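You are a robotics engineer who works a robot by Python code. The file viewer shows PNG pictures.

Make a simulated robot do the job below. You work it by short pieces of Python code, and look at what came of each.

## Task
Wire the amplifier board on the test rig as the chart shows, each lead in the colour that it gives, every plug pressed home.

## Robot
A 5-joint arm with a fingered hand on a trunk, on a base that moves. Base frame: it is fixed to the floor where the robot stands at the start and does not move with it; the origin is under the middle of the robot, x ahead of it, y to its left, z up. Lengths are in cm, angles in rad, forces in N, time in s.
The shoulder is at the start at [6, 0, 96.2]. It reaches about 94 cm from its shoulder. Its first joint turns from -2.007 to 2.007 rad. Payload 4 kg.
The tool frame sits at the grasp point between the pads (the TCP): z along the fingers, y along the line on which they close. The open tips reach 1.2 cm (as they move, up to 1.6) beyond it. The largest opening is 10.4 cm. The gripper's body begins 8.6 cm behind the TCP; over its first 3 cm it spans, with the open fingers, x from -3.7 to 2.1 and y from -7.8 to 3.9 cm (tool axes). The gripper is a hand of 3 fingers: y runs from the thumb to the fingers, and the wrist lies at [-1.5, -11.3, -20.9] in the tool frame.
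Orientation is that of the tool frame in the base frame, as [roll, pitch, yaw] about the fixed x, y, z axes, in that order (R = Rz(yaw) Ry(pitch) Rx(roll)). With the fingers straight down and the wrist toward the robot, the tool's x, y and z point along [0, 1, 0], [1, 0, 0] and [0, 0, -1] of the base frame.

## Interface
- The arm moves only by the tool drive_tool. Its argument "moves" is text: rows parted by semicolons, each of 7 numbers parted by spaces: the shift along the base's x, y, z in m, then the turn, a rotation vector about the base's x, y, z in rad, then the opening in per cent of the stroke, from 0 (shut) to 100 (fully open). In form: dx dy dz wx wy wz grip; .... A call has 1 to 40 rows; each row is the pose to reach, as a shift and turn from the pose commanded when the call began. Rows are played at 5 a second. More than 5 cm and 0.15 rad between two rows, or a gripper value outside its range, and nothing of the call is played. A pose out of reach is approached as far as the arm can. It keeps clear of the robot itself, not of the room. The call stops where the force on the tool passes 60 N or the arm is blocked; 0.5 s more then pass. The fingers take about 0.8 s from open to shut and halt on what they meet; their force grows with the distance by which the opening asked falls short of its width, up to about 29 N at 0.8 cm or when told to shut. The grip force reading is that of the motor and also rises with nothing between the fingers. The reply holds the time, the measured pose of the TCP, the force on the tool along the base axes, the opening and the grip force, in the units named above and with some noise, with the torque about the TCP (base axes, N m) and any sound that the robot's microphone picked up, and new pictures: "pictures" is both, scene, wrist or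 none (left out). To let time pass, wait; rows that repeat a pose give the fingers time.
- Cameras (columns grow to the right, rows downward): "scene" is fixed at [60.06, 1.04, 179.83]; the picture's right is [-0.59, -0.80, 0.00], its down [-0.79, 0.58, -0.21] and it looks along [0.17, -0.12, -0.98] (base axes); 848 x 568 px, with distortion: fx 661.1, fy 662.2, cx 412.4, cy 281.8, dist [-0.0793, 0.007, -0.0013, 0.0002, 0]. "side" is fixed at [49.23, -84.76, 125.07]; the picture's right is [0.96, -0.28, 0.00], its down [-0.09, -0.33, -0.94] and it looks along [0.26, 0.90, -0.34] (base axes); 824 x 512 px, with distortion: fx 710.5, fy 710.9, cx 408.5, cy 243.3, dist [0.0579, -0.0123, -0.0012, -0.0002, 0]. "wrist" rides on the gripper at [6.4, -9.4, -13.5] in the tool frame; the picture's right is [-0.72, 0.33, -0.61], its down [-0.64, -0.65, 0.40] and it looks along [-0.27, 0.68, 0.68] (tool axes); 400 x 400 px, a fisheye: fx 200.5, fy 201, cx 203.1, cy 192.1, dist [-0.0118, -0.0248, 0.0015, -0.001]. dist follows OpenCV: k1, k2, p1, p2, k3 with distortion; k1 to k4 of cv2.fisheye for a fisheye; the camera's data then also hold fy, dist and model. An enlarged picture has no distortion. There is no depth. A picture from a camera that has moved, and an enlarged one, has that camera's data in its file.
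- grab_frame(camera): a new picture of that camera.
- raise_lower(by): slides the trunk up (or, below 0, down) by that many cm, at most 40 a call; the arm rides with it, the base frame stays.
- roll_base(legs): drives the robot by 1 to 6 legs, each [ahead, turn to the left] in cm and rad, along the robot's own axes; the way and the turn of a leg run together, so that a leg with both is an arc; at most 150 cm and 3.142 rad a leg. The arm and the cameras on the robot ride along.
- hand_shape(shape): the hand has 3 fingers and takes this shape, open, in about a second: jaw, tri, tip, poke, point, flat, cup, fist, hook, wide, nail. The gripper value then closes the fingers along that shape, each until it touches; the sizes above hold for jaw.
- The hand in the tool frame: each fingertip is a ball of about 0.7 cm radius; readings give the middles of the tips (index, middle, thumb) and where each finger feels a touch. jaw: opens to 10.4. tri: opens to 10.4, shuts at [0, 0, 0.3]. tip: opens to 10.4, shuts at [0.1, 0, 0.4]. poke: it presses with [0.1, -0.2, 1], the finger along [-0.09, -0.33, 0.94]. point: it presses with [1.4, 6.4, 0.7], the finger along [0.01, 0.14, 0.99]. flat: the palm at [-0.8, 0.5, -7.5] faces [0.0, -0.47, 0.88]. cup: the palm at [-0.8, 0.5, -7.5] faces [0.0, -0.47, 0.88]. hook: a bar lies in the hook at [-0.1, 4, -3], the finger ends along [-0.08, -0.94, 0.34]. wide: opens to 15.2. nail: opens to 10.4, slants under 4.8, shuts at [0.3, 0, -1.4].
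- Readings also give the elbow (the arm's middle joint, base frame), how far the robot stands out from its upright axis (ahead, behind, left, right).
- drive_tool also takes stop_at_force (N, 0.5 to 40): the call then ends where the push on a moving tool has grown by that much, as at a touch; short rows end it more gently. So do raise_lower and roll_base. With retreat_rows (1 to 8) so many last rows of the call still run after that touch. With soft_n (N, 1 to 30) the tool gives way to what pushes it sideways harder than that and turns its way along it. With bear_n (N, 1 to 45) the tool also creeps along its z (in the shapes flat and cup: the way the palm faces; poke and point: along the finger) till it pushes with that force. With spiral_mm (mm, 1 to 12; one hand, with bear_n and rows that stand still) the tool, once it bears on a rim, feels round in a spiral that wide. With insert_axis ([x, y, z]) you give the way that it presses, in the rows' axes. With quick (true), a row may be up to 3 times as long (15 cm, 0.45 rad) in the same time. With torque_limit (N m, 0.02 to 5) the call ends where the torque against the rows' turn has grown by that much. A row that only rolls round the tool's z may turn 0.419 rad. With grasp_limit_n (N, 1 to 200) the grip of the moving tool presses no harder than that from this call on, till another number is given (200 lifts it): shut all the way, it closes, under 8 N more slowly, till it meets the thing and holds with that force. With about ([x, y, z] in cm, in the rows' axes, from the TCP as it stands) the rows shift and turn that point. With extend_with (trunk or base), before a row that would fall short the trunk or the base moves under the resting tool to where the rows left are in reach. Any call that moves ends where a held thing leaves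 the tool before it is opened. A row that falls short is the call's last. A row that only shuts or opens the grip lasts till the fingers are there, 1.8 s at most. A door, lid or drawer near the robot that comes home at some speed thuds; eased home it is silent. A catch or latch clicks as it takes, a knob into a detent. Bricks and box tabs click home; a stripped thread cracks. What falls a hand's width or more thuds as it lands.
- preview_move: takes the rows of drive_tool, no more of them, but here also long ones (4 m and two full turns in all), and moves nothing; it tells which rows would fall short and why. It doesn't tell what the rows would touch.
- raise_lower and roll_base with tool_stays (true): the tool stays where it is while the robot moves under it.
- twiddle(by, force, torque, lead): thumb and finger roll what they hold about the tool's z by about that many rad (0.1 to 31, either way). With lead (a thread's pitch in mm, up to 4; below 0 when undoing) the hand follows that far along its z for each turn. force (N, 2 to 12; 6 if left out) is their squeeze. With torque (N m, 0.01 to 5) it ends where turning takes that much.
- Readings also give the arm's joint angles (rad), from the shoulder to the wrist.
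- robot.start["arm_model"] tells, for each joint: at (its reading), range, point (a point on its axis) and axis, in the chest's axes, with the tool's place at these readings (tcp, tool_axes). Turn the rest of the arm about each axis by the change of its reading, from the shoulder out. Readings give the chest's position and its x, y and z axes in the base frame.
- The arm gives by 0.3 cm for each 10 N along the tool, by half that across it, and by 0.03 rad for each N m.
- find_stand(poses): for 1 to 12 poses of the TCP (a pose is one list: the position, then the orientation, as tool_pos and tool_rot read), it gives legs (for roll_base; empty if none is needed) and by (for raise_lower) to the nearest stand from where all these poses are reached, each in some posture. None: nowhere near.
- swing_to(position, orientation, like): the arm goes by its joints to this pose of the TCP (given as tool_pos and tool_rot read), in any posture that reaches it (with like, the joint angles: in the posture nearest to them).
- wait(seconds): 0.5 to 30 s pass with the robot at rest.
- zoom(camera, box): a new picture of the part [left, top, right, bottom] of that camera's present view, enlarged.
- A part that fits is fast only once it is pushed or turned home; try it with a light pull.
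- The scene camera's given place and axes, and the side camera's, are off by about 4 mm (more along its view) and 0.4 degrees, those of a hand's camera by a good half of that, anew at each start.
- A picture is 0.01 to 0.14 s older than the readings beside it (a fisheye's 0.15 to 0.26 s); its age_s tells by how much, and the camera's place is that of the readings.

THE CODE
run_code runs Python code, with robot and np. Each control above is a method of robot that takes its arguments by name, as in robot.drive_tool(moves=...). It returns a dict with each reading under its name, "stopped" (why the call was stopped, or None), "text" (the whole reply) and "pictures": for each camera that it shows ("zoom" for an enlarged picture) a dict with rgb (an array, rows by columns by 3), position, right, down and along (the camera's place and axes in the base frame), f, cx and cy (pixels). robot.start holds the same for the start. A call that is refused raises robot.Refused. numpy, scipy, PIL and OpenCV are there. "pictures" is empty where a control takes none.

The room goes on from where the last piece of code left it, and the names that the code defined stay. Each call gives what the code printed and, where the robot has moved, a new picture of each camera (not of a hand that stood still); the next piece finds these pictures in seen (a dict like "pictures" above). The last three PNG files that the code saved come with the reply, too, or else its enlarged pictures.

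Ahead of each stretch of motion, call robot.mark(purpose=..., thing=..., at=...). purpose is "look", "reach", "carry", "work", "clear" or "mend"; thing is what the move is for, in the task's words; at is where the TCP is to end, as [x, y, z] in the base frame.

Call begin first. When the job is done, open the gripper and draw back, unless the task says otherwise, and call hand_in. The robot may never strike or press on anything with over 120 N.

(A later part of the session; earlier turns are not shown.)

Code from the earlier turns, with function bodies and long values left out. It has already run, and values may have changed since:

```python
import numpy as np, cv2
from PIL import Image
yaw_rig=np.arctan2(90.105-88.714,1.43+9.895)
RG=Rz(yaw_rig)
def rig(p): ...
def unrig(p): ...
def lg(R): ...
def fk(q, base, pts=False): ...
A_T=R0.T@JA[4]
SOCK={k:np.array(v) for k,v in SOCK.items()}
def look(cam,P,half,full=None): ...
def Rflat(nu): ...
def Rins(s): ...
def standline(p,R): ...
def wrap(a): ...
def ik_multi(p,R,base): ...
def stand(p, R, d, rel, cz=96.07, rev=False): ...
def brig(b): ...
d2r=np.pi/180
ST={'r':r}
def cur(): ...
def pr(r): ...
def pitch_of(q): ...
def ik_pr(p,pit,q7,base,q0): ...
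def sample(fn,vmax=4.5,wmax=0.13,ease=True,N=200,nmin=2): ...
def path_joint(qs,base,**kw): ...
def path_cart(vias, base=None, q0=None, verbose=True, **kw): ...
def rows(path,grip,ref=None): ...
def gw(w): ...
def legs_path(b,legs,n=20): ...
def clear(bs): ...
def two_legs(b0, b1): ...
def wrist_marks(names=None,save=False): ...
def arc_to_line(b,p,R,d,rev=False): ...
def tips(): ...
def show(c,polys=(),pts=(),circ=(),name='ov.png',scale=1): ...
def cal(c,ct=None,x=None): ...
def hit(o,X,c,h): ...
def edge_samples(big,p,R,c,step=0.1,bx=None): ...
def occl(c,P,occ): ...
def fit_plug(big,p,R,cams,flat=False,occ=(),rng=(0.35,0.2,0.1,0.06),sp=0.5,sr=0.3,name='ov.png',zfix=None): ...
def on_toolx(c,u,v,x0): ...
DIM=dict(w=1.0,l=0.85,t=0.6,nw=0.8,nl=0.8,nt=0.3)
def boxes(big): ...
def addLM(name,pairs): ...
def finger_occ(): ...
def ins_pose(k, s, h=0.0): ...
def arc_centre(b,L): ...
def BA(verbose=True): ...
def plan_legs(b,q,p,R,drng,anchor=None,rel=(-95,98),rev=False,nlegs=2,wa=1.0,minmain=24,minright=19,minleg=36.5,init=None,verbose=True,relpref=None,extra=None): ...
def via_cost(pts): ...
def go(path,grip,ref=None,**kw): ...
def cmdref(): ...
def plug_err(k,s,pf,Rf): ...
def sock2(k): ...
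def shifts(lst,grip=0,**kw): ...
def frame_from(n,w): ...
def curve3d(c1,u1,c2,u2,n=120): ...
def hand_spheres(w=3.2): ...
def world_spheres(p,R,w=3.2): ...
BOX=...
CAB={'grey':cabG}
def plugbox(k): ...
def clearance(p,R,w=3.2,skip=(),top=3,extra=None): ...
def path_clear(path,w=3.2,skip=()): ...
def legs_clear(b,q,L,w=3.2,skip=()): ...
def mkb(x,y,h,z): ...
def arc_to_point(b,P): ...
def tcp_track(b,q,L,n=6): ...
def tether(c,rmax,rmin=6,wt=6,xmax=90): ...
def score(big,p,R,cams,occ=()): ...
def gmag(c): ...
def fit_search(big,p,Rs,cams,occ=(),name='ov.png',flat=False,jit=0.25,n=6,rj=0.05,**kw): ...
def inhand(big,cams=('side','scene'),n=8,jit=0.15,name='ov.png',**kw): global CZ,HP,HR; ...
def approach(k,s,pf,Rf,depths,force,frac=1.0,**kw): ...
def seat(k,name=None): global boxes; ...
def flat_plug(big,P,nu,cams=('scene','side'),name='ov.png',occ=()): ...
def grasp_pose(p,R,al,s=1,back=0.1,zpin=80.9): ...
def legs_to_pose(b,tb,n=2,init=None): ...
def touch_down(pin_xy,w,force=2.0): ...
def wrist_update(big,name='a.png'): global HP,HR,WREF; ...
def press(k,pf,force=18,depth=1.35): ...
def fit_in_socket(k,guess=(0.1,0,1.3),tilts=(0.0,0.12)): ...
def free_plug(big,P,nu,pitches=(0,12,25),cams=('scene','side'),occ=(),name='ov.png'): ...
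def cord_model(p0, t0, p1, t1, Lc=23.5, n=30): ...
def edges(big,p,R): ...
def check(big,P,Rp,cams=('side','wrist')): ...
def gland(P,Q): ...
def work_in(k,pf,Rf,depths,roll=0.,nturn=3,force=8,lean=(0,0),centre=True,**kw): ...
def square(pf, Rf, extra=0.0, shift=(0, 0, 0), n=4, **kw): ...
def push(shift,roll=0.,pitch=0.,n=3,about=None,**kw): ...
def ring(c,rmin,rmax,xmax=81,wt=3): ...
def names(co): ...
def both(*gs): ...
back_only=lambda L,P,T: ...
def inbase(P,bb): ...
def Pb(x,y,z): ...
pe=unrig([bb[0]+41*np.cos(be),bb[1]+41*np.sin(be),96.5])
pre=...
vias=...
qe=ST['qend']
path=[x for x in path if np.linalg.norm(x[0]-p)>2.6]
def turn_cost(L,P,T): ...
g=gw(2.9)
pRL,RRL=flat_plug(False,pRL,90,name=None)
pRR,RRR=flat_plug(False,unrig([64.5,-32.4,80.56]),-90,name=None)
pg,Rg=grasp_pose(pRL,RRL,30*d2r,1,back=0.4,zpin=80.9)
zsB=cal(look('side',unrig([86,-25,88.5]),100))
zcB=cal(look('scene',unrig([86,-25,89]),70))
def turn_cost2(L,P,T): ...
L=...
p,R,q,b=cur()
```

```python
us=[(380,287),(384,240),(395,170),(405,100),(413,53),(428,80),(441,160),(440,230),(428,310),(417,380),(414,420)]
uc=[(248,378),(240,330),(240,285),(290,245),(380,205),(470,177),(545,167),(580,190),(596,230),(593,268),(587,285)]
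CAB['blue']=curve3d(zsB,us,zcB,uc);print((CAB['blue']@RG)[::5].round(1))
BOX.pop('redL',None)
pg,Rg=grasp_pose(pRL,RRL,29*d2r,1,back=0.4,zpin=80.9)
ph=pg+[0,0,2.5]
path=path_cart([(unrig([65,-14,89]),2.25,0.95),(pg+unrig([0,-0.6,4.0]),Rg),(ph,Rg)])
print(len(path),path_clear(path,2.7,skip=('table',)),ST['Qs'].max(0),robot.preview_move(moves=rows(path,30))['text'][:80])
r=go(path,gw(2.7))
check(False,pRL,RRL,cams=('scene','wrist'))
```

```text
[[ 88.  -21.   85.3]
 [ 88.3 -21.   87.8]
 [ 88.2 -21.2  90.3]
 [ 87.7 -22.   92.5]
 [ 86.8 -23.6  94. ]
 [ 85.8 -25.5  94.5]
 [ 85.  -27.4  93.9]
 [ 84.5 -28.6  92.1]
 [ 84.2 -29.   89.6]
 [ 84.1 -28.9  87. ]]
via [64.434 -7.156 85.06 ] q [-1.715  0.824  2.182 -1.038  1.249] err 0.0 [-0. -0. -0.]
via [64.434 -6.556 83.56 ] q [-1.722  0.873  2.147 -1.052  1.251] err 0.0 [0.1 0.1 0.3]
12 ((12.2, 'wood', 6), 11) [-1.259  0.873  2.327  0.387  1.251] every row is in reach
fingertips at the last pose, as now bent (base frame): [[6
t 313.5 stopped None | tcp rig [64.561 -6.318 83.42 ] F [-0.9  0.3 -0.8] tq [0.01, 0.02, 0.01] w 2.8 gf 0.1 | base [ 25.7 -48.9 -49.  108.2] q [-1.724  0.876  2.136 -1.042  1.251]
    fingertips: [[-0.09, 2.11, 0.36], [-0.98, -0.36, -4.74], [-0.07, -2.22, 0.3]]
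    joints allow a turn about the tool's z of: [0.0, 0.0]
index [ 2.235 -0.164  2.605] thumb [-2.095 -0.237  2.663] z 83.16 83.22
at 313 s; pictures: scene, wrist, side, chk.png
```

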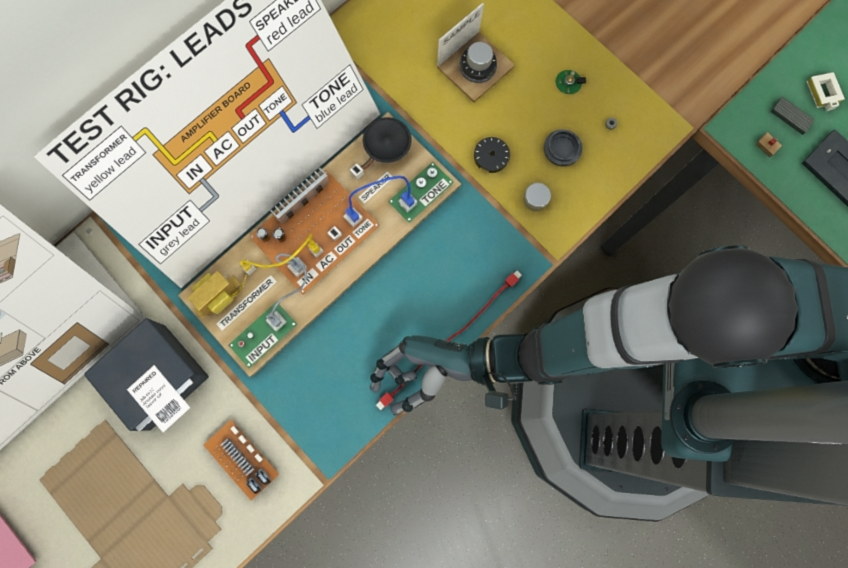

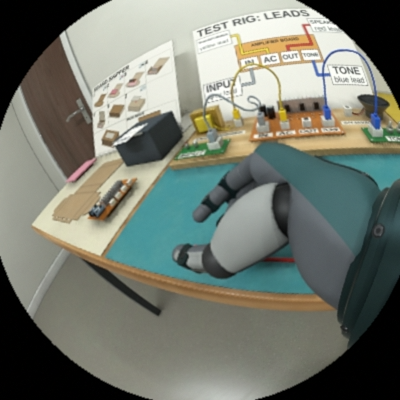

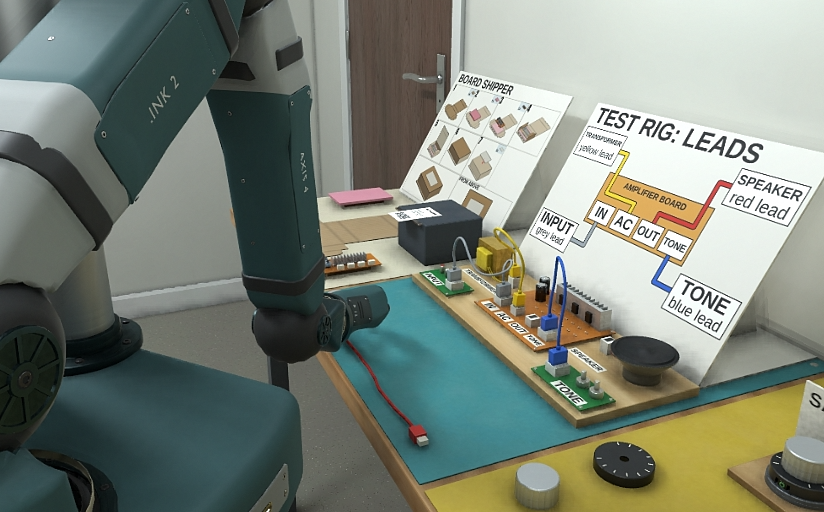

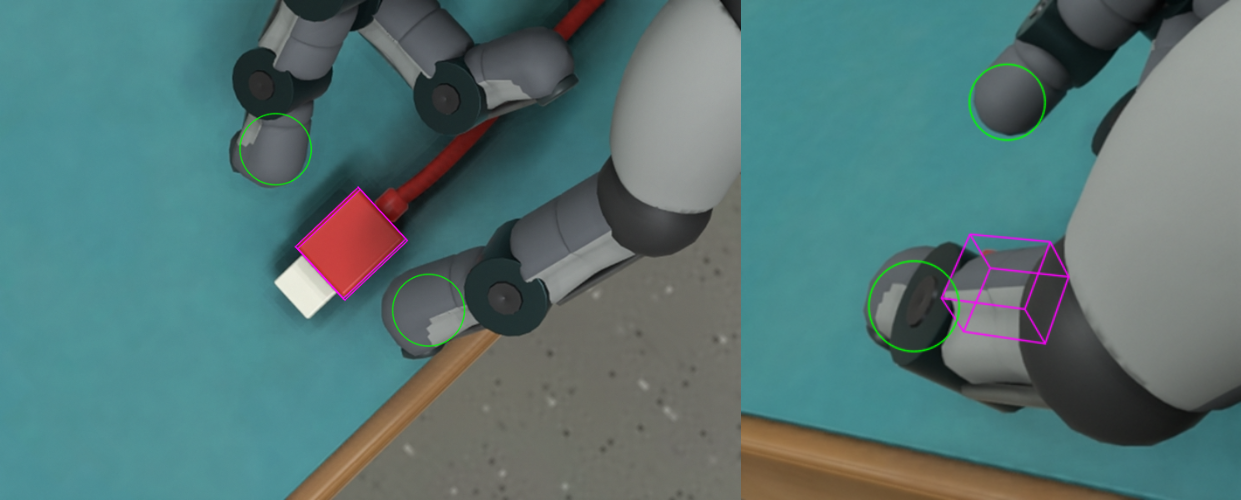

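```python
pin=pRL-RRL[:,1]*0.5
r=touch_down(pin,2.6)
check(False,pRL,RRL,cams=('scene','wrist'))
```

```text
t 316.6 stopped stopped in row 11: the force on the tool changed by as much as was asked; the commanded pose now lies on the row's line, as far along as the tool got | tcp rig [64.506 -6.764 80.92 ] F [-1.2 -0.3  1.1] tq [-0.02, 0.0, -0.02] w 2.64 gf 0.0 | base [ 25.7 -48.9 -49.  108.2] q [-1.721  0.948  2.11  -1.087  1.25 ]
    fingertips: [[0.07, 2.02, 0.39], [-0.98, -0.36, -4.74], [-0.02, -2.12, 0.34]]
    touch: [[-0.47, 2.1, 1.22], -, [-0.44, -2.31, 1.12]]
    joints allow a turn about the tool's z of: [0.0, 0.0]
    stopped in row 11: the force on the tool changed by as much as was asked; the commanded pose now lies on the row's line, as far along as the tool got
index [ 2.09  -0.509  0.232] thumb [-2.05  -0.623  0.183] z 80.79 80.74
at 317 s; pictures: scene, wrist, side, chk.png
```

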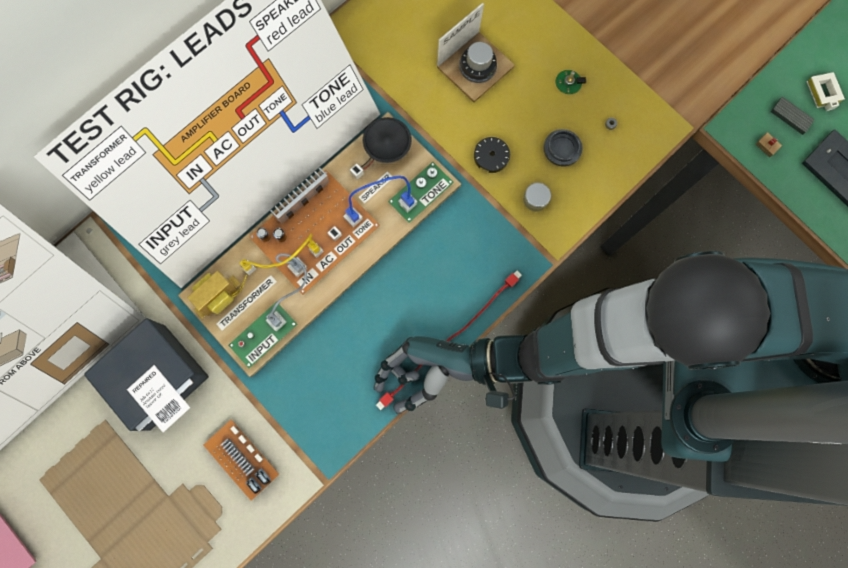

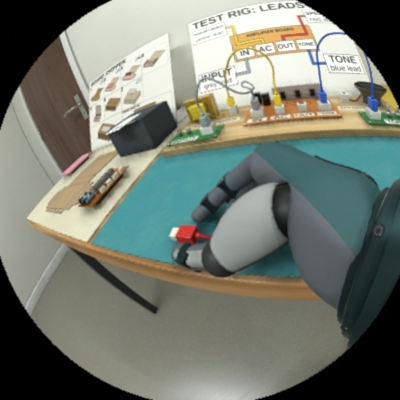

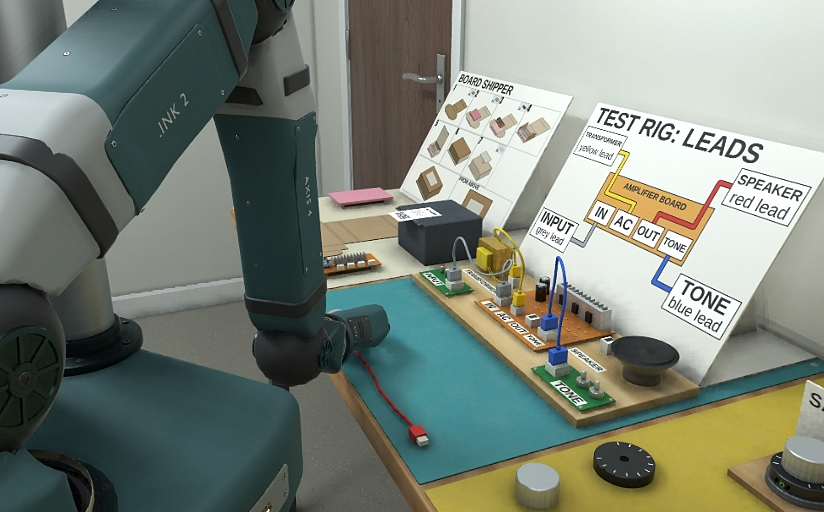

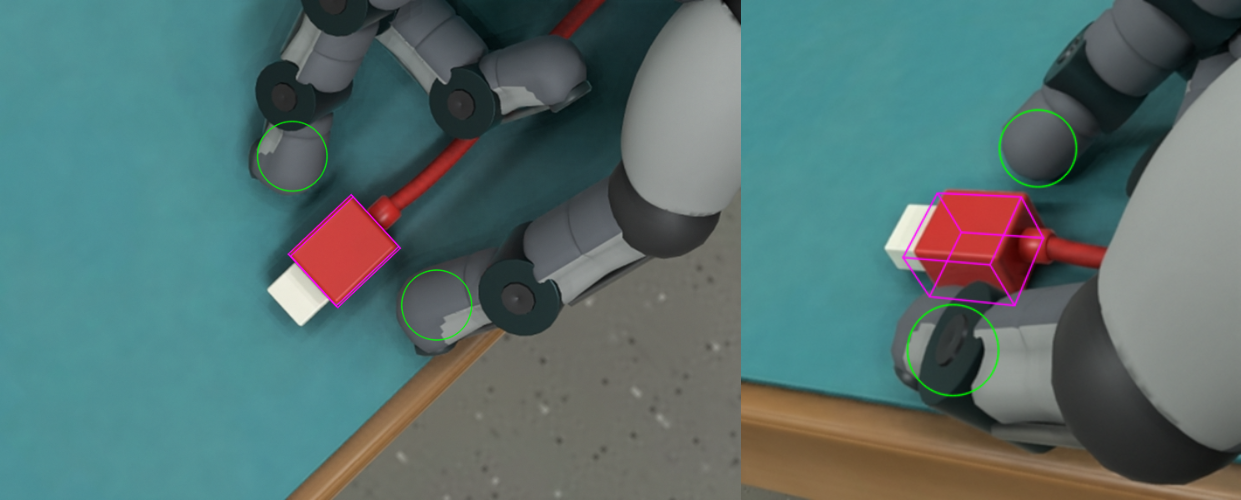

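```python
r=shifts([[0,0.04,0.13]]*4,grip=[gw(2.2),0,0,0],grasp_limit_n=9)
pc,Rc,q,b=cur()
pf,Rf=flat_plug(False,pRL,90,cams=('scene',),occ=finger_occ())
HP,HR=Rc.T@(pf-pc),Rc.T@Rf
T=tips();print('index',Rf.T@(T[0]-pf),'thumb',Rf.T@(T[2]-pf))
pt,Rt=ins_pose('OUT',1,0);W,az,el=standline(pt,Rt);print('az',np.degrees(wrap(az-yaw_rig)),rig(W),clearance(pt,Rt,1.4,skip=('sOUT',),top=5))
for P1 in ((68,-9),(70,-10),(72,-11),(70,-12),(73,-13)):
    qc=ik_pr(unrig([*P1,86.5]),pitch_of(q)+0.08,q[4]-0.25,b,q)
    print('==',P1,qc.round(2))
    L2,e2=plan_legs(b,qc,pt,Rt,(50,63.5),rel=(-95,98),extra=both(ring(pRR,17,23.5,xmax=80),back_only),minleg=36)
    T=tcp_track(b,qc,L2,4);print('   dist',np.linalg.norm(T[:,:2]-rig(pRR)[:2],axis=1).round(0))
```

```text
t 318.6 stopped None | tcp rig [64.416 -6.763 80.99 ] F [ 1.2 -0.   0. ] tq [0.01, 0.0, 0.0] w 1.33 gf 9.0 | base [ 25.7 -48.9 -49.  108.2] q [-1.723  0.942  2.115 -1.086  1.25 ]
    mean force: [0.08, 0.33, -0.08]
    fingertips: [[0.1, 1.02, 0.39], [-0.92, -0.36, -5.6], [0.13, -1.38, 0.19]]
    touch: [[0.1, 0.59, 0.29], -, [0.11, -0.79, 0.2]]
    joints allow a turn about the tool's z of: [0.0, 0.0]
score 5.94 centre [64.306 -5.883 80.568] w [ 0.997  0.082 -0.   ] n [-0.082  0.997 -0.   ] u [0. 0. 1.] nu 94.7 {'n': 86, 'inl': 0.86}
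index [ 1.083 -0.574  0.317] thumb [-1.322 -0.555  0.448]
az -30.99457970258857 [ 75.559  -7.757 102.812] [(-1.5, 'cord yellow', 32), (1.8, 'pcb', 20), (1.9, 'pAC', 22), (2.3, 'sAC', 20), (2.3, 'wood', 20)]
== (68, -9) [-1.65  0.72  2.16 -0.83  1.  ]
legs [[-35.133, -0.776], [-46.001, -0.64]] cost 88.2 end [  31.5   25.6 -130.1  108.2] lat 0.07 d 55.9 rel 99 {'main': 30.4, 'right': 22.6, 'legR': 43.8, 'legL': 43.9}
  tcp [[68.0, -9.0], [70.0, -11.0], [71.0, -13.0], [72.0, -15.0], [73.0, -18.0], [73.0, -15.0], [74.0, -13.0], [76.0, -12.0], [77.0, -10.0]]
   dist [23. 22. 21. 19. 17. 19. 21. 23. 26.]
== (70, -10) [-1.61  0.73  2.14 -0.82  1.  ]
legs [[-35.814, -0.747], [-46.184, -0.654]] cost 51.2 end [  29.9   26.6 -129.3  108.2] lat 0.02 d 57.7 rel 98 {'main': 32.0, 'right': 22.6, 'legR': 43.8, 'legL': 44.7}
  tcp [[70.0, -10.0], [71.0, -12.0], [72.0, -13.0], [73.0, -15.0], [73.0, -18.0], [73.0, -16.0], [74.0, -14.0], [75.0, -12.0], [76.0, -11.0]]
   dist [23. 22. 20. 19. 17. 19. 21. 22. 24.]
== (72, -11) [-1.58  0.73  2.12 -0.8   1.  ]
legs [[-38.087, -0.747], [-44.813, -0.636]] cost 46.5 end [  28.3   27.6 -128.2  108.2] lat 0.0 d 59.5 rel 97 {'main': 33.6, 'right': 22.6, 'legR': 43.8, 'legL': 45.5}
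  tcp [[72.0, -11.0], [73.0, -13.0], [73.0, -14.0], [73.0, -16.0], [73.0, -17.0], [73.0, -16.0], [73.0, -14.0], [73.0, -12.0], [74.0, -11.0]]
   dist [23. 21. 20. 19. 17. 18. 20. 22. 24.]
== (70, -12) [-1.59  0.71  2.19 -0.85  1.  ]
legs [[-39.153, -0.757], [-43.871, -0.641]] cost 47.1 end [  28.3   27.5 -129.1  108.2] lat 0.01 d 59.5 rel 98 {'main': 33.6, 'right': 22.6, 'legR': 43.8, 'legL': 45.5}
  tcp [[70.0, -12.0], [70.0, -13.0], [71.0, -14.0], [71.0, -15.0], [71.0, -16.0], [71.0, -15.0], [71.0, -13.0], [71.0, -11.0], [72.0, -10.0]]
   dist [21. 20. 19. 18. 17. 19. 20. 22. 24.]
== (73, -13) [-1.54  0.73  2.14 -0.82  1.  ]
legs [[-39.972, -0.725], [-44.13, -0.632]] cost 46.8 end [  26.1   28.9 -126.8  108.2] lat 0.0 d 61.9 rel 96 {'main': 35.8, 'right': 22.6, 'legR': 43.8, 'legL': 46.8}
  tcp [[73.0, -13.0], [73.0, -14.0], [73.0, -15.0], [72.0, -16.0], [71.0, -17.0], [71.0, -15.0], [71.0, -13.0], [71.0, -11.0], [71.0, -10.0]]
   dist [21. 20. 19. 18. 17. 18. 20. 22. 24.]
at 319 s; pictures: scene, wrist, side, ov.png
```

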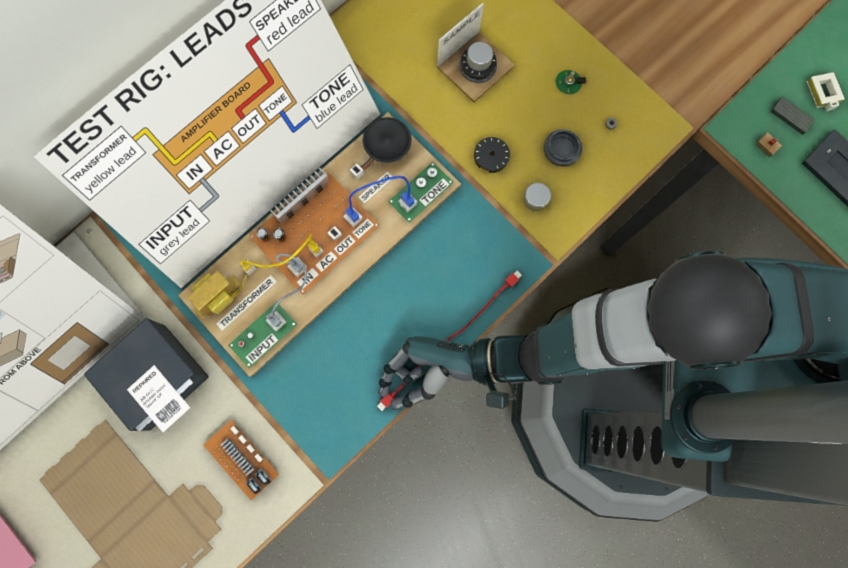

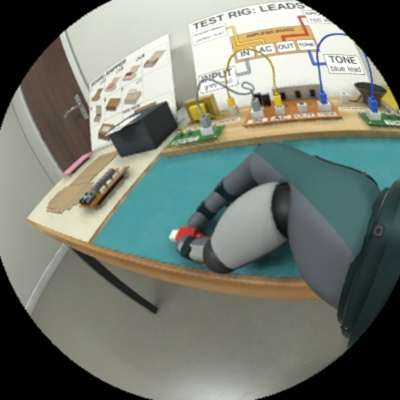

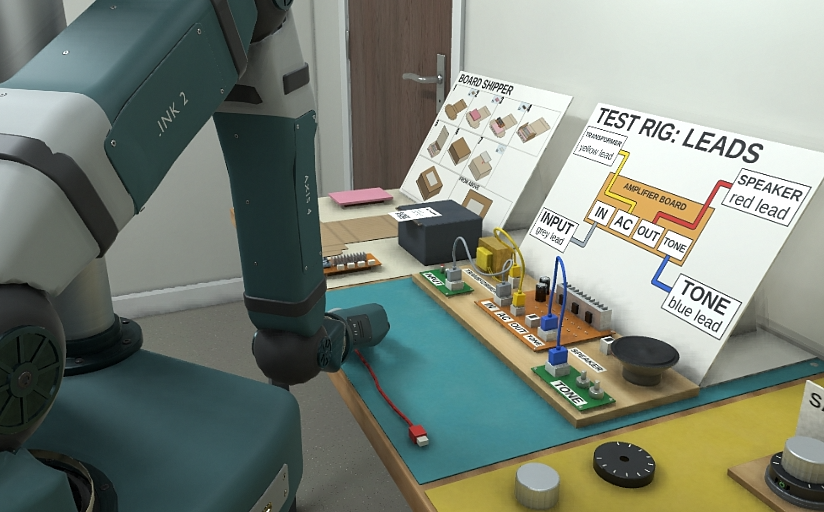

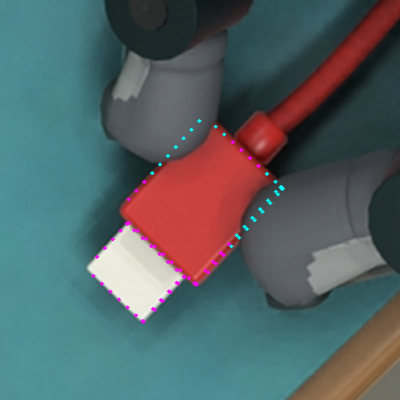

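```python
robot.mark(purpose="carry",thing="red plug to the OUT socket",at=pt.tolist())
path=path_cart([(pc+unrig([0.7,-0.5,2.0]),pitch_of(q),q[4]),(unrig([74,-12,86.3]),pitch_of(q)+0.08,q[4]-0.25)],vmax=3.0,wmax=0.1)
r=go(path,0)
pf,Rf=inhand(False,cams=('scene','side'))
pc,Rc,q,b=cur()
pt,Rt=ins_pose('OUT',1,0);W,az,el=standline(pt,Rt);print('az',np.degrees(wrap(az-yaw_rig)),rig(W),'alpha',np.degrees(np.arccos(HR[2,1])))
L2,e2=plan_legs(b,q,pt,Rt,(50,63),rel=(-95,98),extra=both(ring(pRR,19.5,23.5,xmax=80),back_only),minleg=36)
T=tcp_track(b,q,L2,4);print('   dist',np.linalg.norm(T[:,:2]-rig(pRR)[:2],axis=1).round(0),legs_clear(b,q,L2,1.4))
```

```text
t 320.6 stopped None | tcp rig [ 73.998 -12.011  86.24 ] F [-0.1 -0.3  0.2] tq [0.04, -0.03, -0.04] w 1.14 gf 9.1 | base [ 25.7 -48.9 -49.  108.2] q [-1.546  0.752  2.084 -0.785  1.   ]
    fingertips: [[0.1, 1.02, 0.39], [-0.8, -0.3, -5.84], [0.12, -1.35, 0.3]]
    touch: [[0.16, 0.61, 0.4], -, [0.12, -0.79, 0.24]]
    joints allow a turn about the tool's z of: [0.0, 0.0]
score 7.14 centre [ 74.197 -11.141  85.325] w [ 0.995 -0.027  0.096] n [ 0.045  0.982 -0.186] u [-0.089  0.189  0.978] nu 87.4 {'n': 94, 'inl': 0.96}
hp [-0.114  0.061  1.271] was [ 0.06  -0.101  0.975] rot (plug axes) [ 1.6  0.3 -2.9]
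az -33.32546828751235 [ 76.329  -6.965 103.322] alpha 30.810912080702533
legs [[-41.382, -0.713], [-47.06, -0.724]] cost 49.3 end [  27.6   32.2 -131.3  108.2] lat 0.0 d 63.0 rel 98 {'main': 34.3, 'right': 22.6, 'legR': 43.8, 'legL': 43.9}
  tcp [[74.0, -12.0], [74.0, -13.0], [73.0, -13.0], [73.0, -14.0], [72.0, -14.0], [72.0, -14.0], [71.0, -13.0], [71.0, -12.0], [71.0, -11.0]]
   dist [23. 22. 21. 20. 19. 20. 21. 21. 22.] ((5.0, 'table', 20), 0)
at 321 s; pictures: scene, wrist, side, ov.png
```

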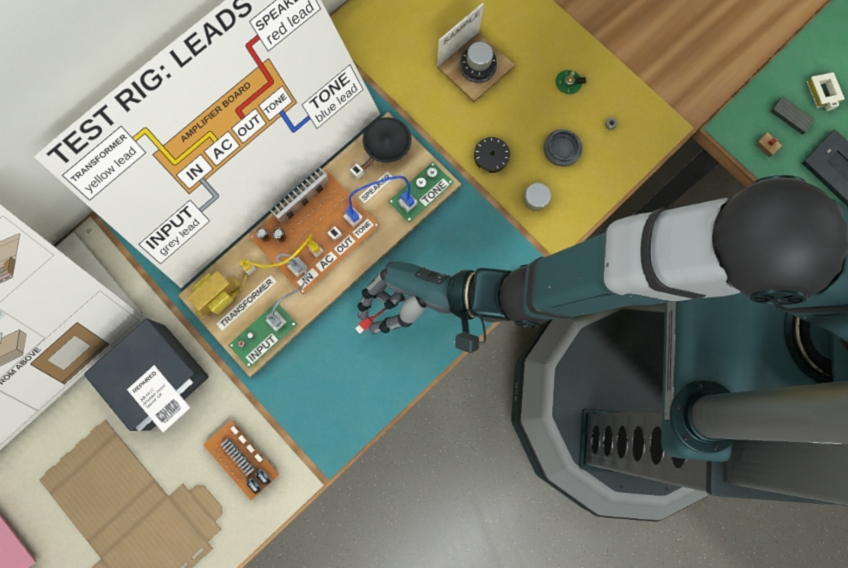

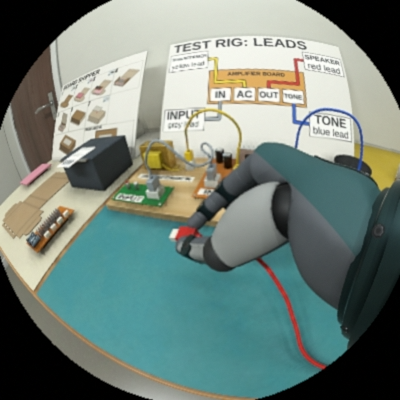

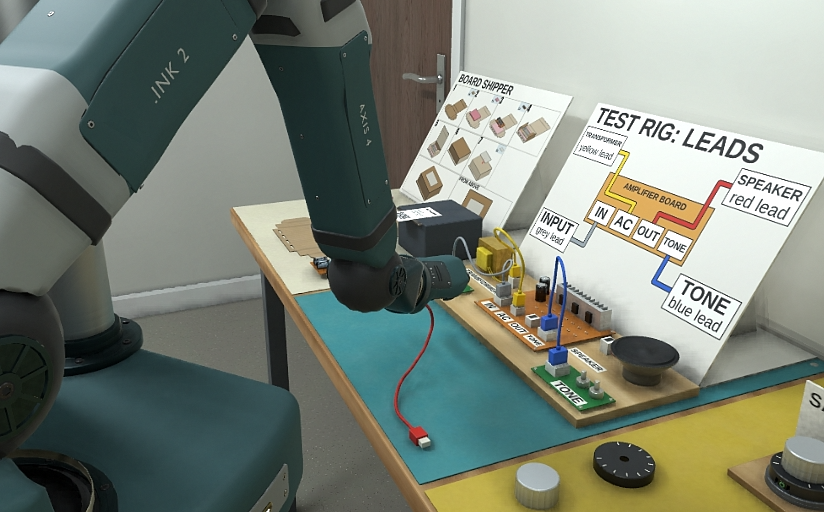

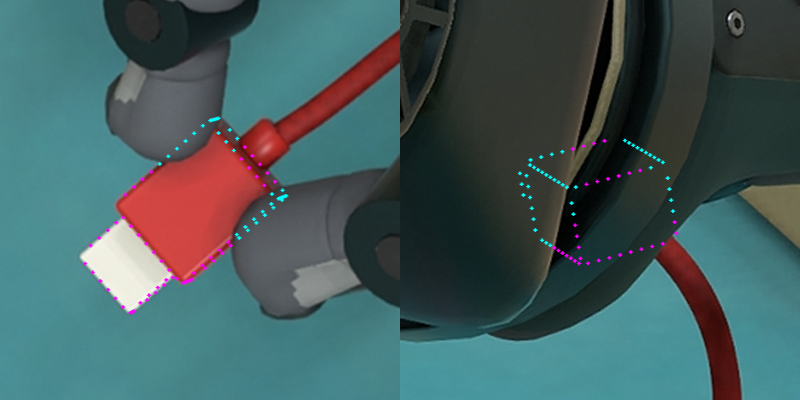

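```python
HP=np.array([0.03,-0.03,1.02])
pt,Rt=ins_pose('OUT',1,0)
xmin=lambda L,P,T:list(3*np.maximum(0,75-(T@RG[:2,:2])[3:,0]))
L2,e2=plan_legs(b,q,pt,Rt,(50,63),rel=(-95,98),extra=both(ring(pRR,18.5,24,xmax=80),back_only,xmin),minleg=36)
T=tcp_track(b,q,L2,4);print('   dist',np.linalg.norm(T[:,:2]-rig(pRR)[:2],axis=1).round(0),legs_clear(b,q,L2,1.4))
assert clear(legs_path(b,L2))['main']>26 and T[:,0].max()<81
r=pr(robot.roll_base(legs=L2))
pf,Rf=inhand(False,cams=('scene','side'))
pc,Rc,q,b=cur()
pt,Rt=ins_pose('OUT',1,1.4);o=ik_multi(pt,Rt,b);print(o[0],o[1],np.degrees(rig(o[2])))
```

```text
legs [[-8.248, -0.283], [-76.739, -1.111]] cost 55.5 end [  30.2   30.3 -128.9  108.2] lat 0.0 d 59.9 rel 96 {'main': 31.7, 'right': 22.6, 'legR': 43.8, 'legL': 42.5}
  tcp [[74.0, -12.0], [75.0, -14.0], [76.0, -16.0], [77.0, -18.0], [78.0, -20.0], [76.0, -18.0], [75.0, -16.0], [75.0, -13.0], [75.0, -11.0]]
   dist [23. 21. 20. 19. 18. 19. 20. 22. 24.] ((4.4, 'wood', 0), 8)
t 326.1 stopped None | tcp rig [ 74.948 -11.08   86.13 ] F [ 0.9 -0.2 -0.9] tq [0.01, 0.03, 0.0] w 1.14 gf 9.4 | base [  29.3   29.3 -128.1  108.1] q [-1.546  0.752  2.082 -0.785  1.002]
    fingertips: [[0.1, 1.02, 0.39], [-0.8, -0.3, -5.84], [0.05, -1.23, 0.29]]
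    touch: [[0.09, 0.55, 0.43], -, [0.09, -0.73, 0.26]]
    cut short: leg 2
score 10.19 centre [ 75.742 -10.973  85.539] w [ 0.145 -0.984  0.103] n [ 0.975  0.125 -0.182] u [0.167 0.127 0.978] nu 7.3 {'n': 123, 'inl': 0.99}
hp [ 0.086 -0.06   0.99 ] was [ 0.03 -0.03  1.02] rot (plug axes) [-0.  -0.1 -0.8]
[-1.672  0.976  1.269  0.074 -0.753] 0.0007439475491083994 [ 0.672 -0.425  0.8  ]
at 326 s; pictures: scene, wrist, side, ov.png
```

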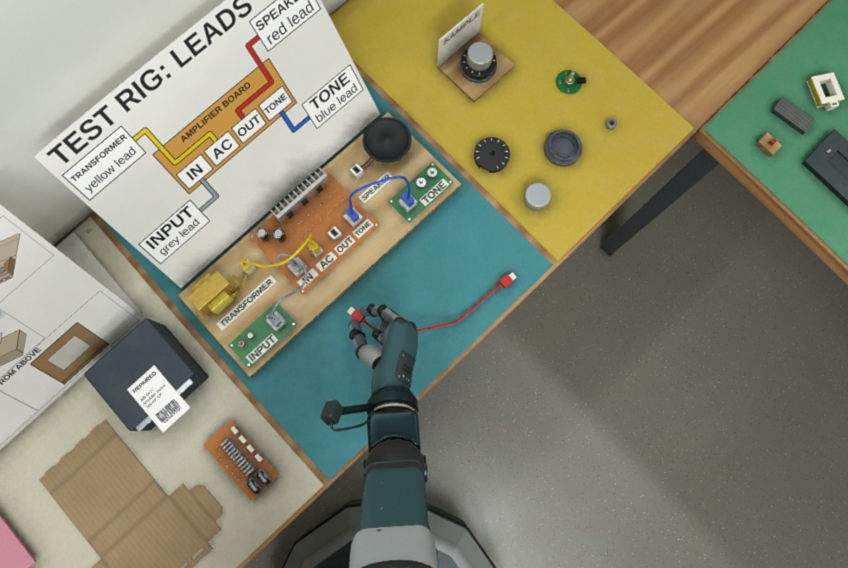

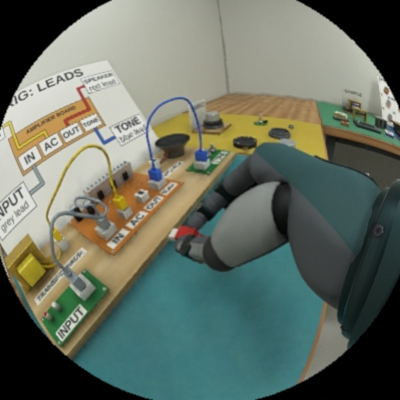

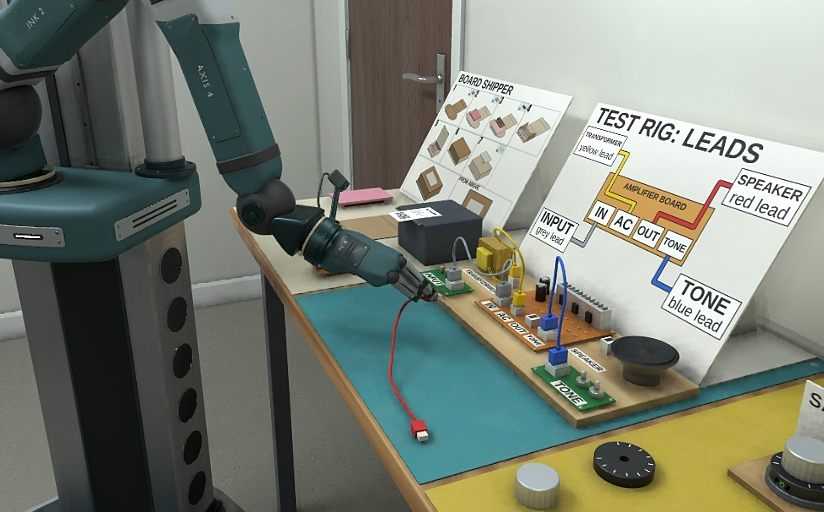

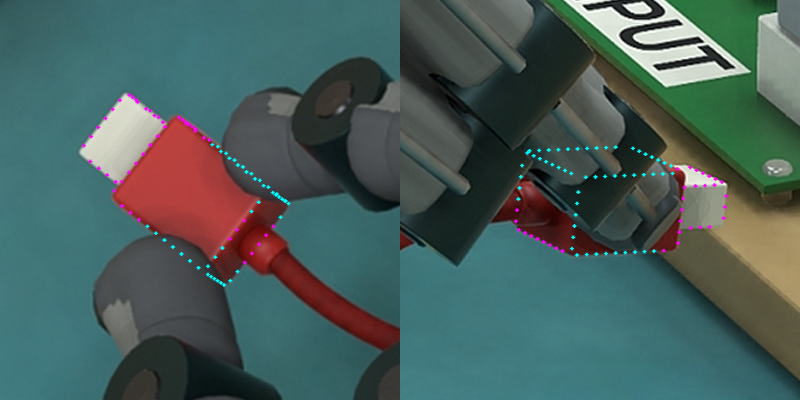

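```python
Rt=fk(o[0],b)[1];pt=SOCK['OUT']+[0,0,DIM['l']+1.4]-Rt@HP
def plug_sph(P,Q): return (np.array([P+Q@(HP+HR@np.array([w_,n_,0])) for w_ in (-0.3,0.3) for n_ in (-0.5,0.3,1.2)]),np.full(6,0.6))
path=path_cart([(unrig([80,-16.5,87.5]),2.2,0.15),(unrig([85,-18.6,88.3]),pitch_of(o[0]),o[0][4]+0.15),(unrig([88,-18.2,88.0]),pitch_of(o[0]),o[0][4]),(pt+unrig([0,-0.25,0.9]),Rt),(pt,Rt)],vmax=3.0)
for P,Q in path: print(rig(P).round(1),clearance(P,Q,1.4,skip=('sOUT','table','wood'),top=3,extra=plug_sph(P,Q)))
```

```text
via [ 88.258 -16.921  87.008] q [-1.669  0.964  1.264  0.091 -0.756] err 0.0 [-0.1  0.  -0.1]
via [ 88.258 -16.671  86.108] q [-1.672  0.976  1.269  0.074 -0.754] err 0.0 [-0.  0. -0.]
[ 75.2 -11.5  86.2] [(7.0, 'cord grey', 53), (7.6, 'pcb', 56), (8.5, 'pcbI', 53)]
[ 75.7 -12.2  86.4] [(7.0, 'cord grey', 53), (7.3, 'pcb', 56), (8.9, 'pcbI', 53)]
[ 76.3 -13.1  86.6] [(6.8, 'pcb', 56), (6.9, 'cord grey', 53), (8.8, 'pAC', 56)]
[ 77.  -14.   86.8] [(6.3, 'pcb', 56), (6.9, 'cord grey', 53), (8.2, 'pAC', 56)]
[ 77.7 -14.7  87. ] [(5.8, 'pcb', 56), (7.0, 'cord grey', 53), (7.6, 'pAC', 56)]
[ 78.5 -15.4  87.2] [(5.4, 'pcb', 56), (7.1, 'cord grey', 53), (7.1, 'pAC', 56)]
[ 79.2 -16.   87.3] [(5.0, 'pcb', 56), (6.7, 'pAC', 56), (7.0, 'sAC', 56)]
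[ 79.9 -16.5  87.5] [(4.6, 'pcb', 56), (6.1, 'cord blue', 6), (6.3, 'pAC', 56)]
[ 80.6 -16.9  87.6] [(4.3, 'pcb', 56), (5.1, 'cord blue', 6), (5.9, 'pTONE', 0)]
[ 81.3 -17.2  87.8] [(4.1, 'pcb', 56), (4.2, 'cord blue', 6), (5.2, 'pTONE', 0)]
[ 81.9 -17.6  87.9] [(3.5, 'cord blue', 6), (4.0, 'pcb', 56), (4.6, 'cord yellow', 7)]
[ 82.6 -17.9  88. ] [(2.9, 'cord blue', 16), (3.9, 'pcb', 56), (4.0, 'cord yellow', 8)]
[ 83.3 -18.2  88.2] [(2.1, 'cord blue', 16), (3.3, 'cord yellow', 8), (3.6, 'pTONE', 56)]
[ 84.2 -18.4  88.3] [(1.6, 'cord blue', 16), (2.8, 'cord yellow', 8), (2.9, 'pTONE', 56)]
[ 85.6 -18.6  88.3] [(1.4, 'cord blue', 1), (1.9, 'pTONE', 56), (2.5, 'cord yellow', 8)]
[ 87.7 -18.4  88.1] [(1.4, 'cord blue', 55), (1.5, 'pTONE', 56), (2.2, 'cord yellow', 31)]
[ 88.3 -16.9  87. ] [(0.7, 'cord yellow', 32), (2.4, 'pTONE', 53), (2.6, 'pcb', 53)]
[ 88.3 -16.7  86.1] [(-0.2, 'cord yellow', 32), (1.7, 'pcb', 53), (2.4, 'pAC', 20)]
at 326 s; pictures: none, as the robot has not moved
```

```python
robot.mark(purpose="carry",thing="red plug to the OUT socket",at=pt.tolist())
r=go(path+[path[-1]],0)
pf,Rf=inhand(False);plug_err('OUT',1,pf,Rf)
T=tips();print('index',Rf.T@(T[0]-pf),'thumb',Rf.T@(T[2]-pf))
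```

```text
t 330.4 stopped None | tcp rig [ 88.118 -16.808  86.11 ] F [ 0.1 -0.3 -0.7] tq [0.02, -0.01, 0.0] w 1.06 gf 9.1 | base [  29.3   29.3 -128.1  108.1] q [-1.67   0.974  1.272  0.072 -0.752]
    fingertips: [[0.08, 1.04, 0.33], [-0.8, -0.3, -5.84], [0.05, -1.23, 0.29]]
    touch: [[0.12, 0.6, 0.31], -, [0.12, -0.76, 0.35]]
    joints allow a turn about the tool's z of: [0.0, 0.0]
score 6.66 centre [ 88.285 -17.305  85.329] w [1.    0.013 0.026] n [ 0.025  0.071 -0.997] u [-0.015  0.997  0.071] nu 70.5 {'n': 138, 'inl': 0.96}
hp [-0.038  0.146  0.928] was [ 0.086 -0.06   0.99 ] rot (plug axes) [ 3.4 -0.1 -1. ]
nose tip from slot [ 0.107 -0.095  0.736] tilt/yaw [ 4.1 -1.5  0.8]
index [ 0.898 -0.422  0.433] thumb [-1.372 -0.489  0.433]
at 330 s; pictures: scene, wrist, side, ov.png
```

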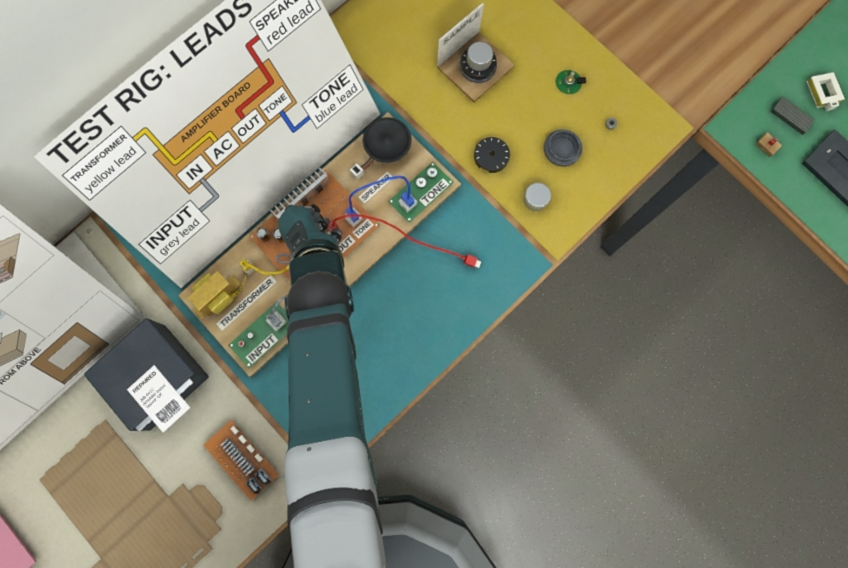

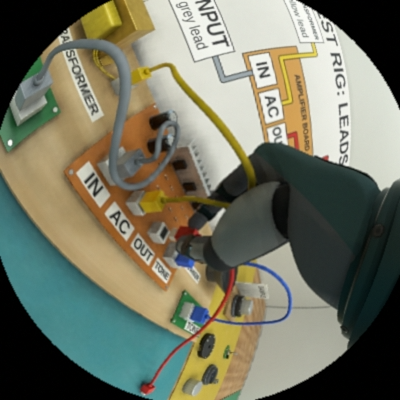

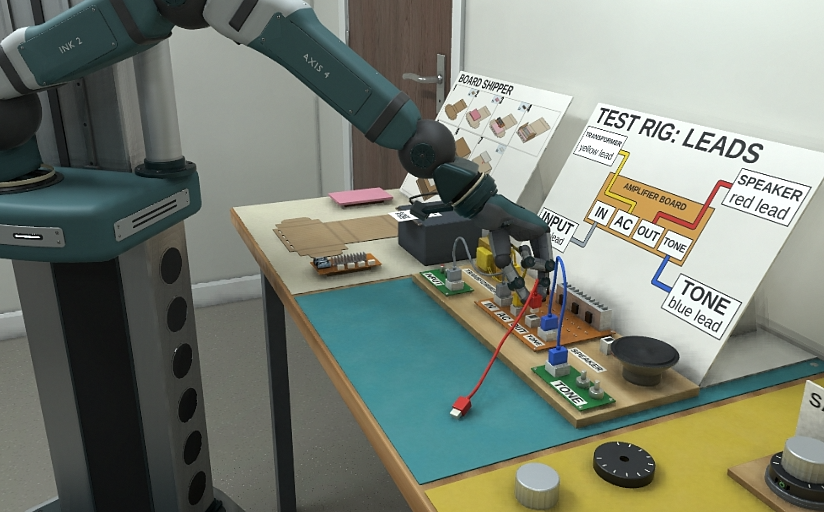

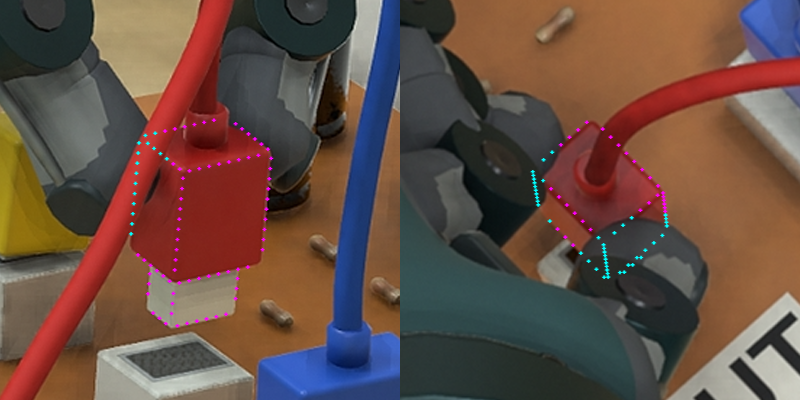

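```python
import inspect
robot.mark(purpose="work",thing="red lead's plug into socket OUT",at=[float(v) for v in (cur()[0]-[0,0,1.5])])
r=approach('OUT',1,pf,Rf,[0.3,0.55,0.75,0.9,1.05,1.2],5.0,frac=0.6,grasp_limit_n=9)
pf,Rf=fit_in_socket('OUT',guess=(0,0,0.7),tilts=(-0.03,0.05))
```

```text
turn [-1.2  0.1  1. ] left [ 2.8 -1.3  1.9]
t 331.8 stopped None | tcp rig [ 88.223 -16.609  85.21 ] F [-0.4 -0.1  3.7] tq [0.03, 0.0, 0.02] w 1.06 gf 8.5 | base [  29.2   29.3 -128.1  108.1] q [-1.672  0.988  1.283  0.042 -0.777]
    fingertips: [[0.08, 1.04, 0.33], [-0.8, -0.3, -5.84], [0.06, -1.31, 0.25]]
    touch: [[0.12, 0.61, 0.29], -, [0.05, -0.75, 0.34]]
    joints allow a turn about the tool's z of: [0.0, 0.0]
score 4.65 centre [ 88.386 -17.313  83.741] w [ 0.996 -0.073 -0.058] n [-0.062 -0.056 -0.996] u [ 0.07   0.996 -0.061] nu -137.8 {'n': 88, 'inl': 0.83}
nose tip from slot [ 0.064 -0.313 -0.851] tilt/yaw [-3.4  3.4 -4.1]
index [ 0.767 -1.247  0.618] thumb [-1.573 -1.144  0.413] [ 89.27  -16.684  84.901] [ 86.919 -16.722  84.946]
at 332 s; pictures: scene, wrist, side, ov.png
```

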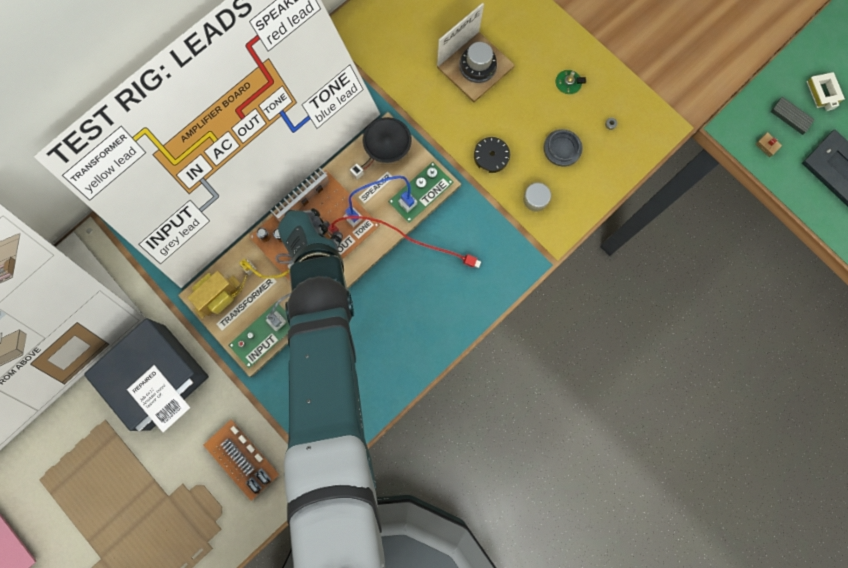

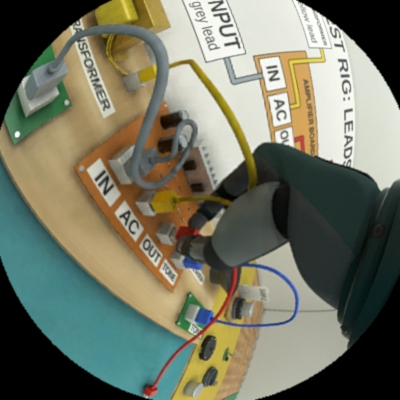

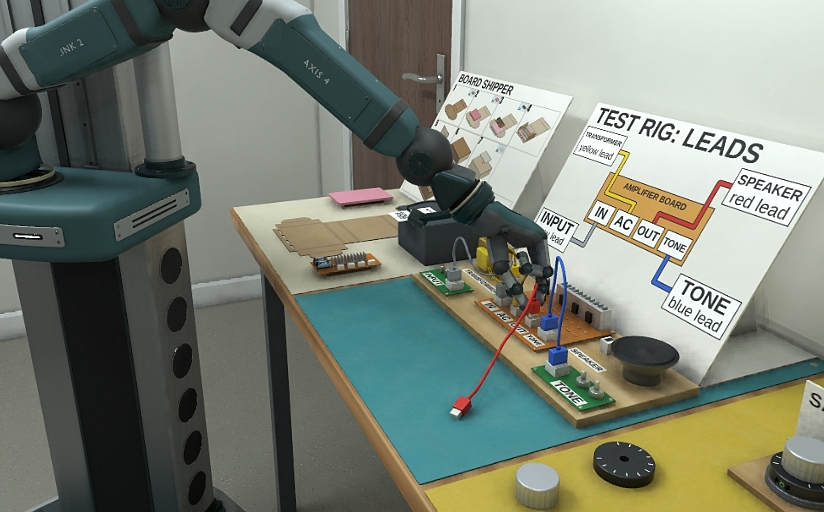

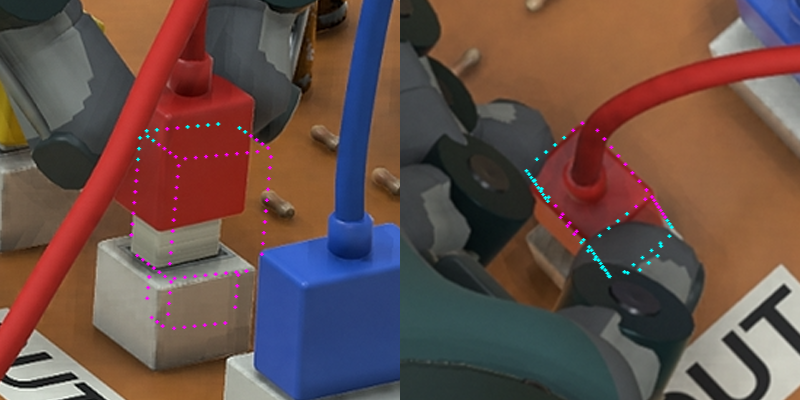

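```python
pf,Rf=fit_in_socket('OUT',guess=(0,0,1.5),tilts=(-0.03,0.05))
```

```text
score 6.23 centre [ 88.198 -17.122  84.44 ] w [0.999 0.031 0.018] n [ 0.016  0.06  -0.998] u [-0.032  0.998  0.059] nu 74.7 {'n': 138, 'inl': 0.93}
nose tip from slot [ 0.005  0.069 -0.154] tilt/yaw [ 3.4 -1.   1.8]
index [ 1.093 -0.416  0.43 ] thumb [-1.256 -0.502  0.471] [ 89.27  -16.684  84.901] [ 86.919 -16.722  84.946]
at 332 s; pictures: ov.png
```

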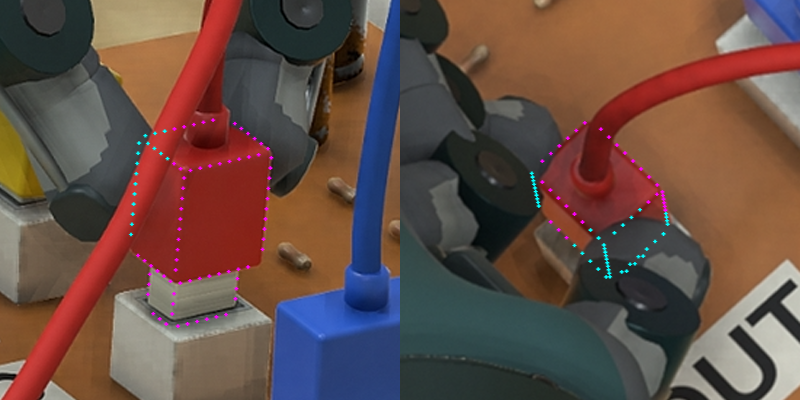

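```python
pc,Rc,q,b=cur();a=Rc@A_T;h=np.cross([0,0,1.],a);h/=np.linalg.norm(h)
print('roll axis',rig(a),'pitch axis',rig(h))
e0=np.degrees(rig(lg(Rf@Rins(1).T)))
for ro,pi_ in [(1,-1),(1.5,-1.5),(2,-2),(2,0),(1,1),(2,-1)]:
    print(ro,pi_,(e0+ro*rig(a)+pi_*rig(h)).round(1))
```

```text
roll axis [ 0.622 -0.397 -0.675] pitch axis [0.538 0.843 0.   ]
1 -1 [ 3.5 -2.2  1.2]
1.5 -1.5 [ 3.5 -2.8  0.8]
2 -2 [ 3.6 -3.5  0.5]
2 0 [ 4.7 -1.8  0.5]
1 1 [ 4.6 -0.5  1.2]
2 -1 [ 4.1 -2.6  0.5]
at 332 s; pictures: none, as the robot has not moved
```

```python
r=push((0,0.07,-0.35),roll=1.2,pitch=-0.3,n=3,about=pf,grasp_limit_n=10)
pf,Rf=fit_in_socket('OUT',guess=(0,0,1.35),tilts=(-0.03,0.05))
```

```text
t 333.1 stopped None | tcp rig [ 88.16  -16.632  84.92 ] F [-0.2  0.   7.5] tq [0.02, -0.02, -0.04] w 1.06 gf 10.1 | base [  29.2   29.3 -128.1  108.1] q [-1.674  0.99   1.288  0.026 -0.764]
    mean force: [-0.39, 0.6, 7.73]
    fingertips: [[0.05, 1.06, 0.41], [-0.8, -0.3, -5.84], [-0.12, -1.19, 0.21]]
    touch: [[0.01, 0.72, 0.34], -, [-0.13, -0.66, 0.31]]
    joints allow a turn about the tool's z of: [0.0, 0.0]
score 6.27 centre [ 88.307 -17.071  84.36 ] w [ 0.998  0.038 -0.051] n [-0.052  0.011 -0.999] u [-0.037  0.999  0.013] nu 168.1 {'n': 128, 'inl': 0.95}
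nose tip from slot [ 0.001  0.04  -0.235] tilt/yaw [0.7 3.  2.1]
index [ 0.925 -0.257  0.264] thumb [-1.338 -0.337  0.256] [ 89.234 -16.775  84.572] [ 86.979 -16.869  84.768]
at 333 s; pictures: scene, wrist, side, ov.png
```

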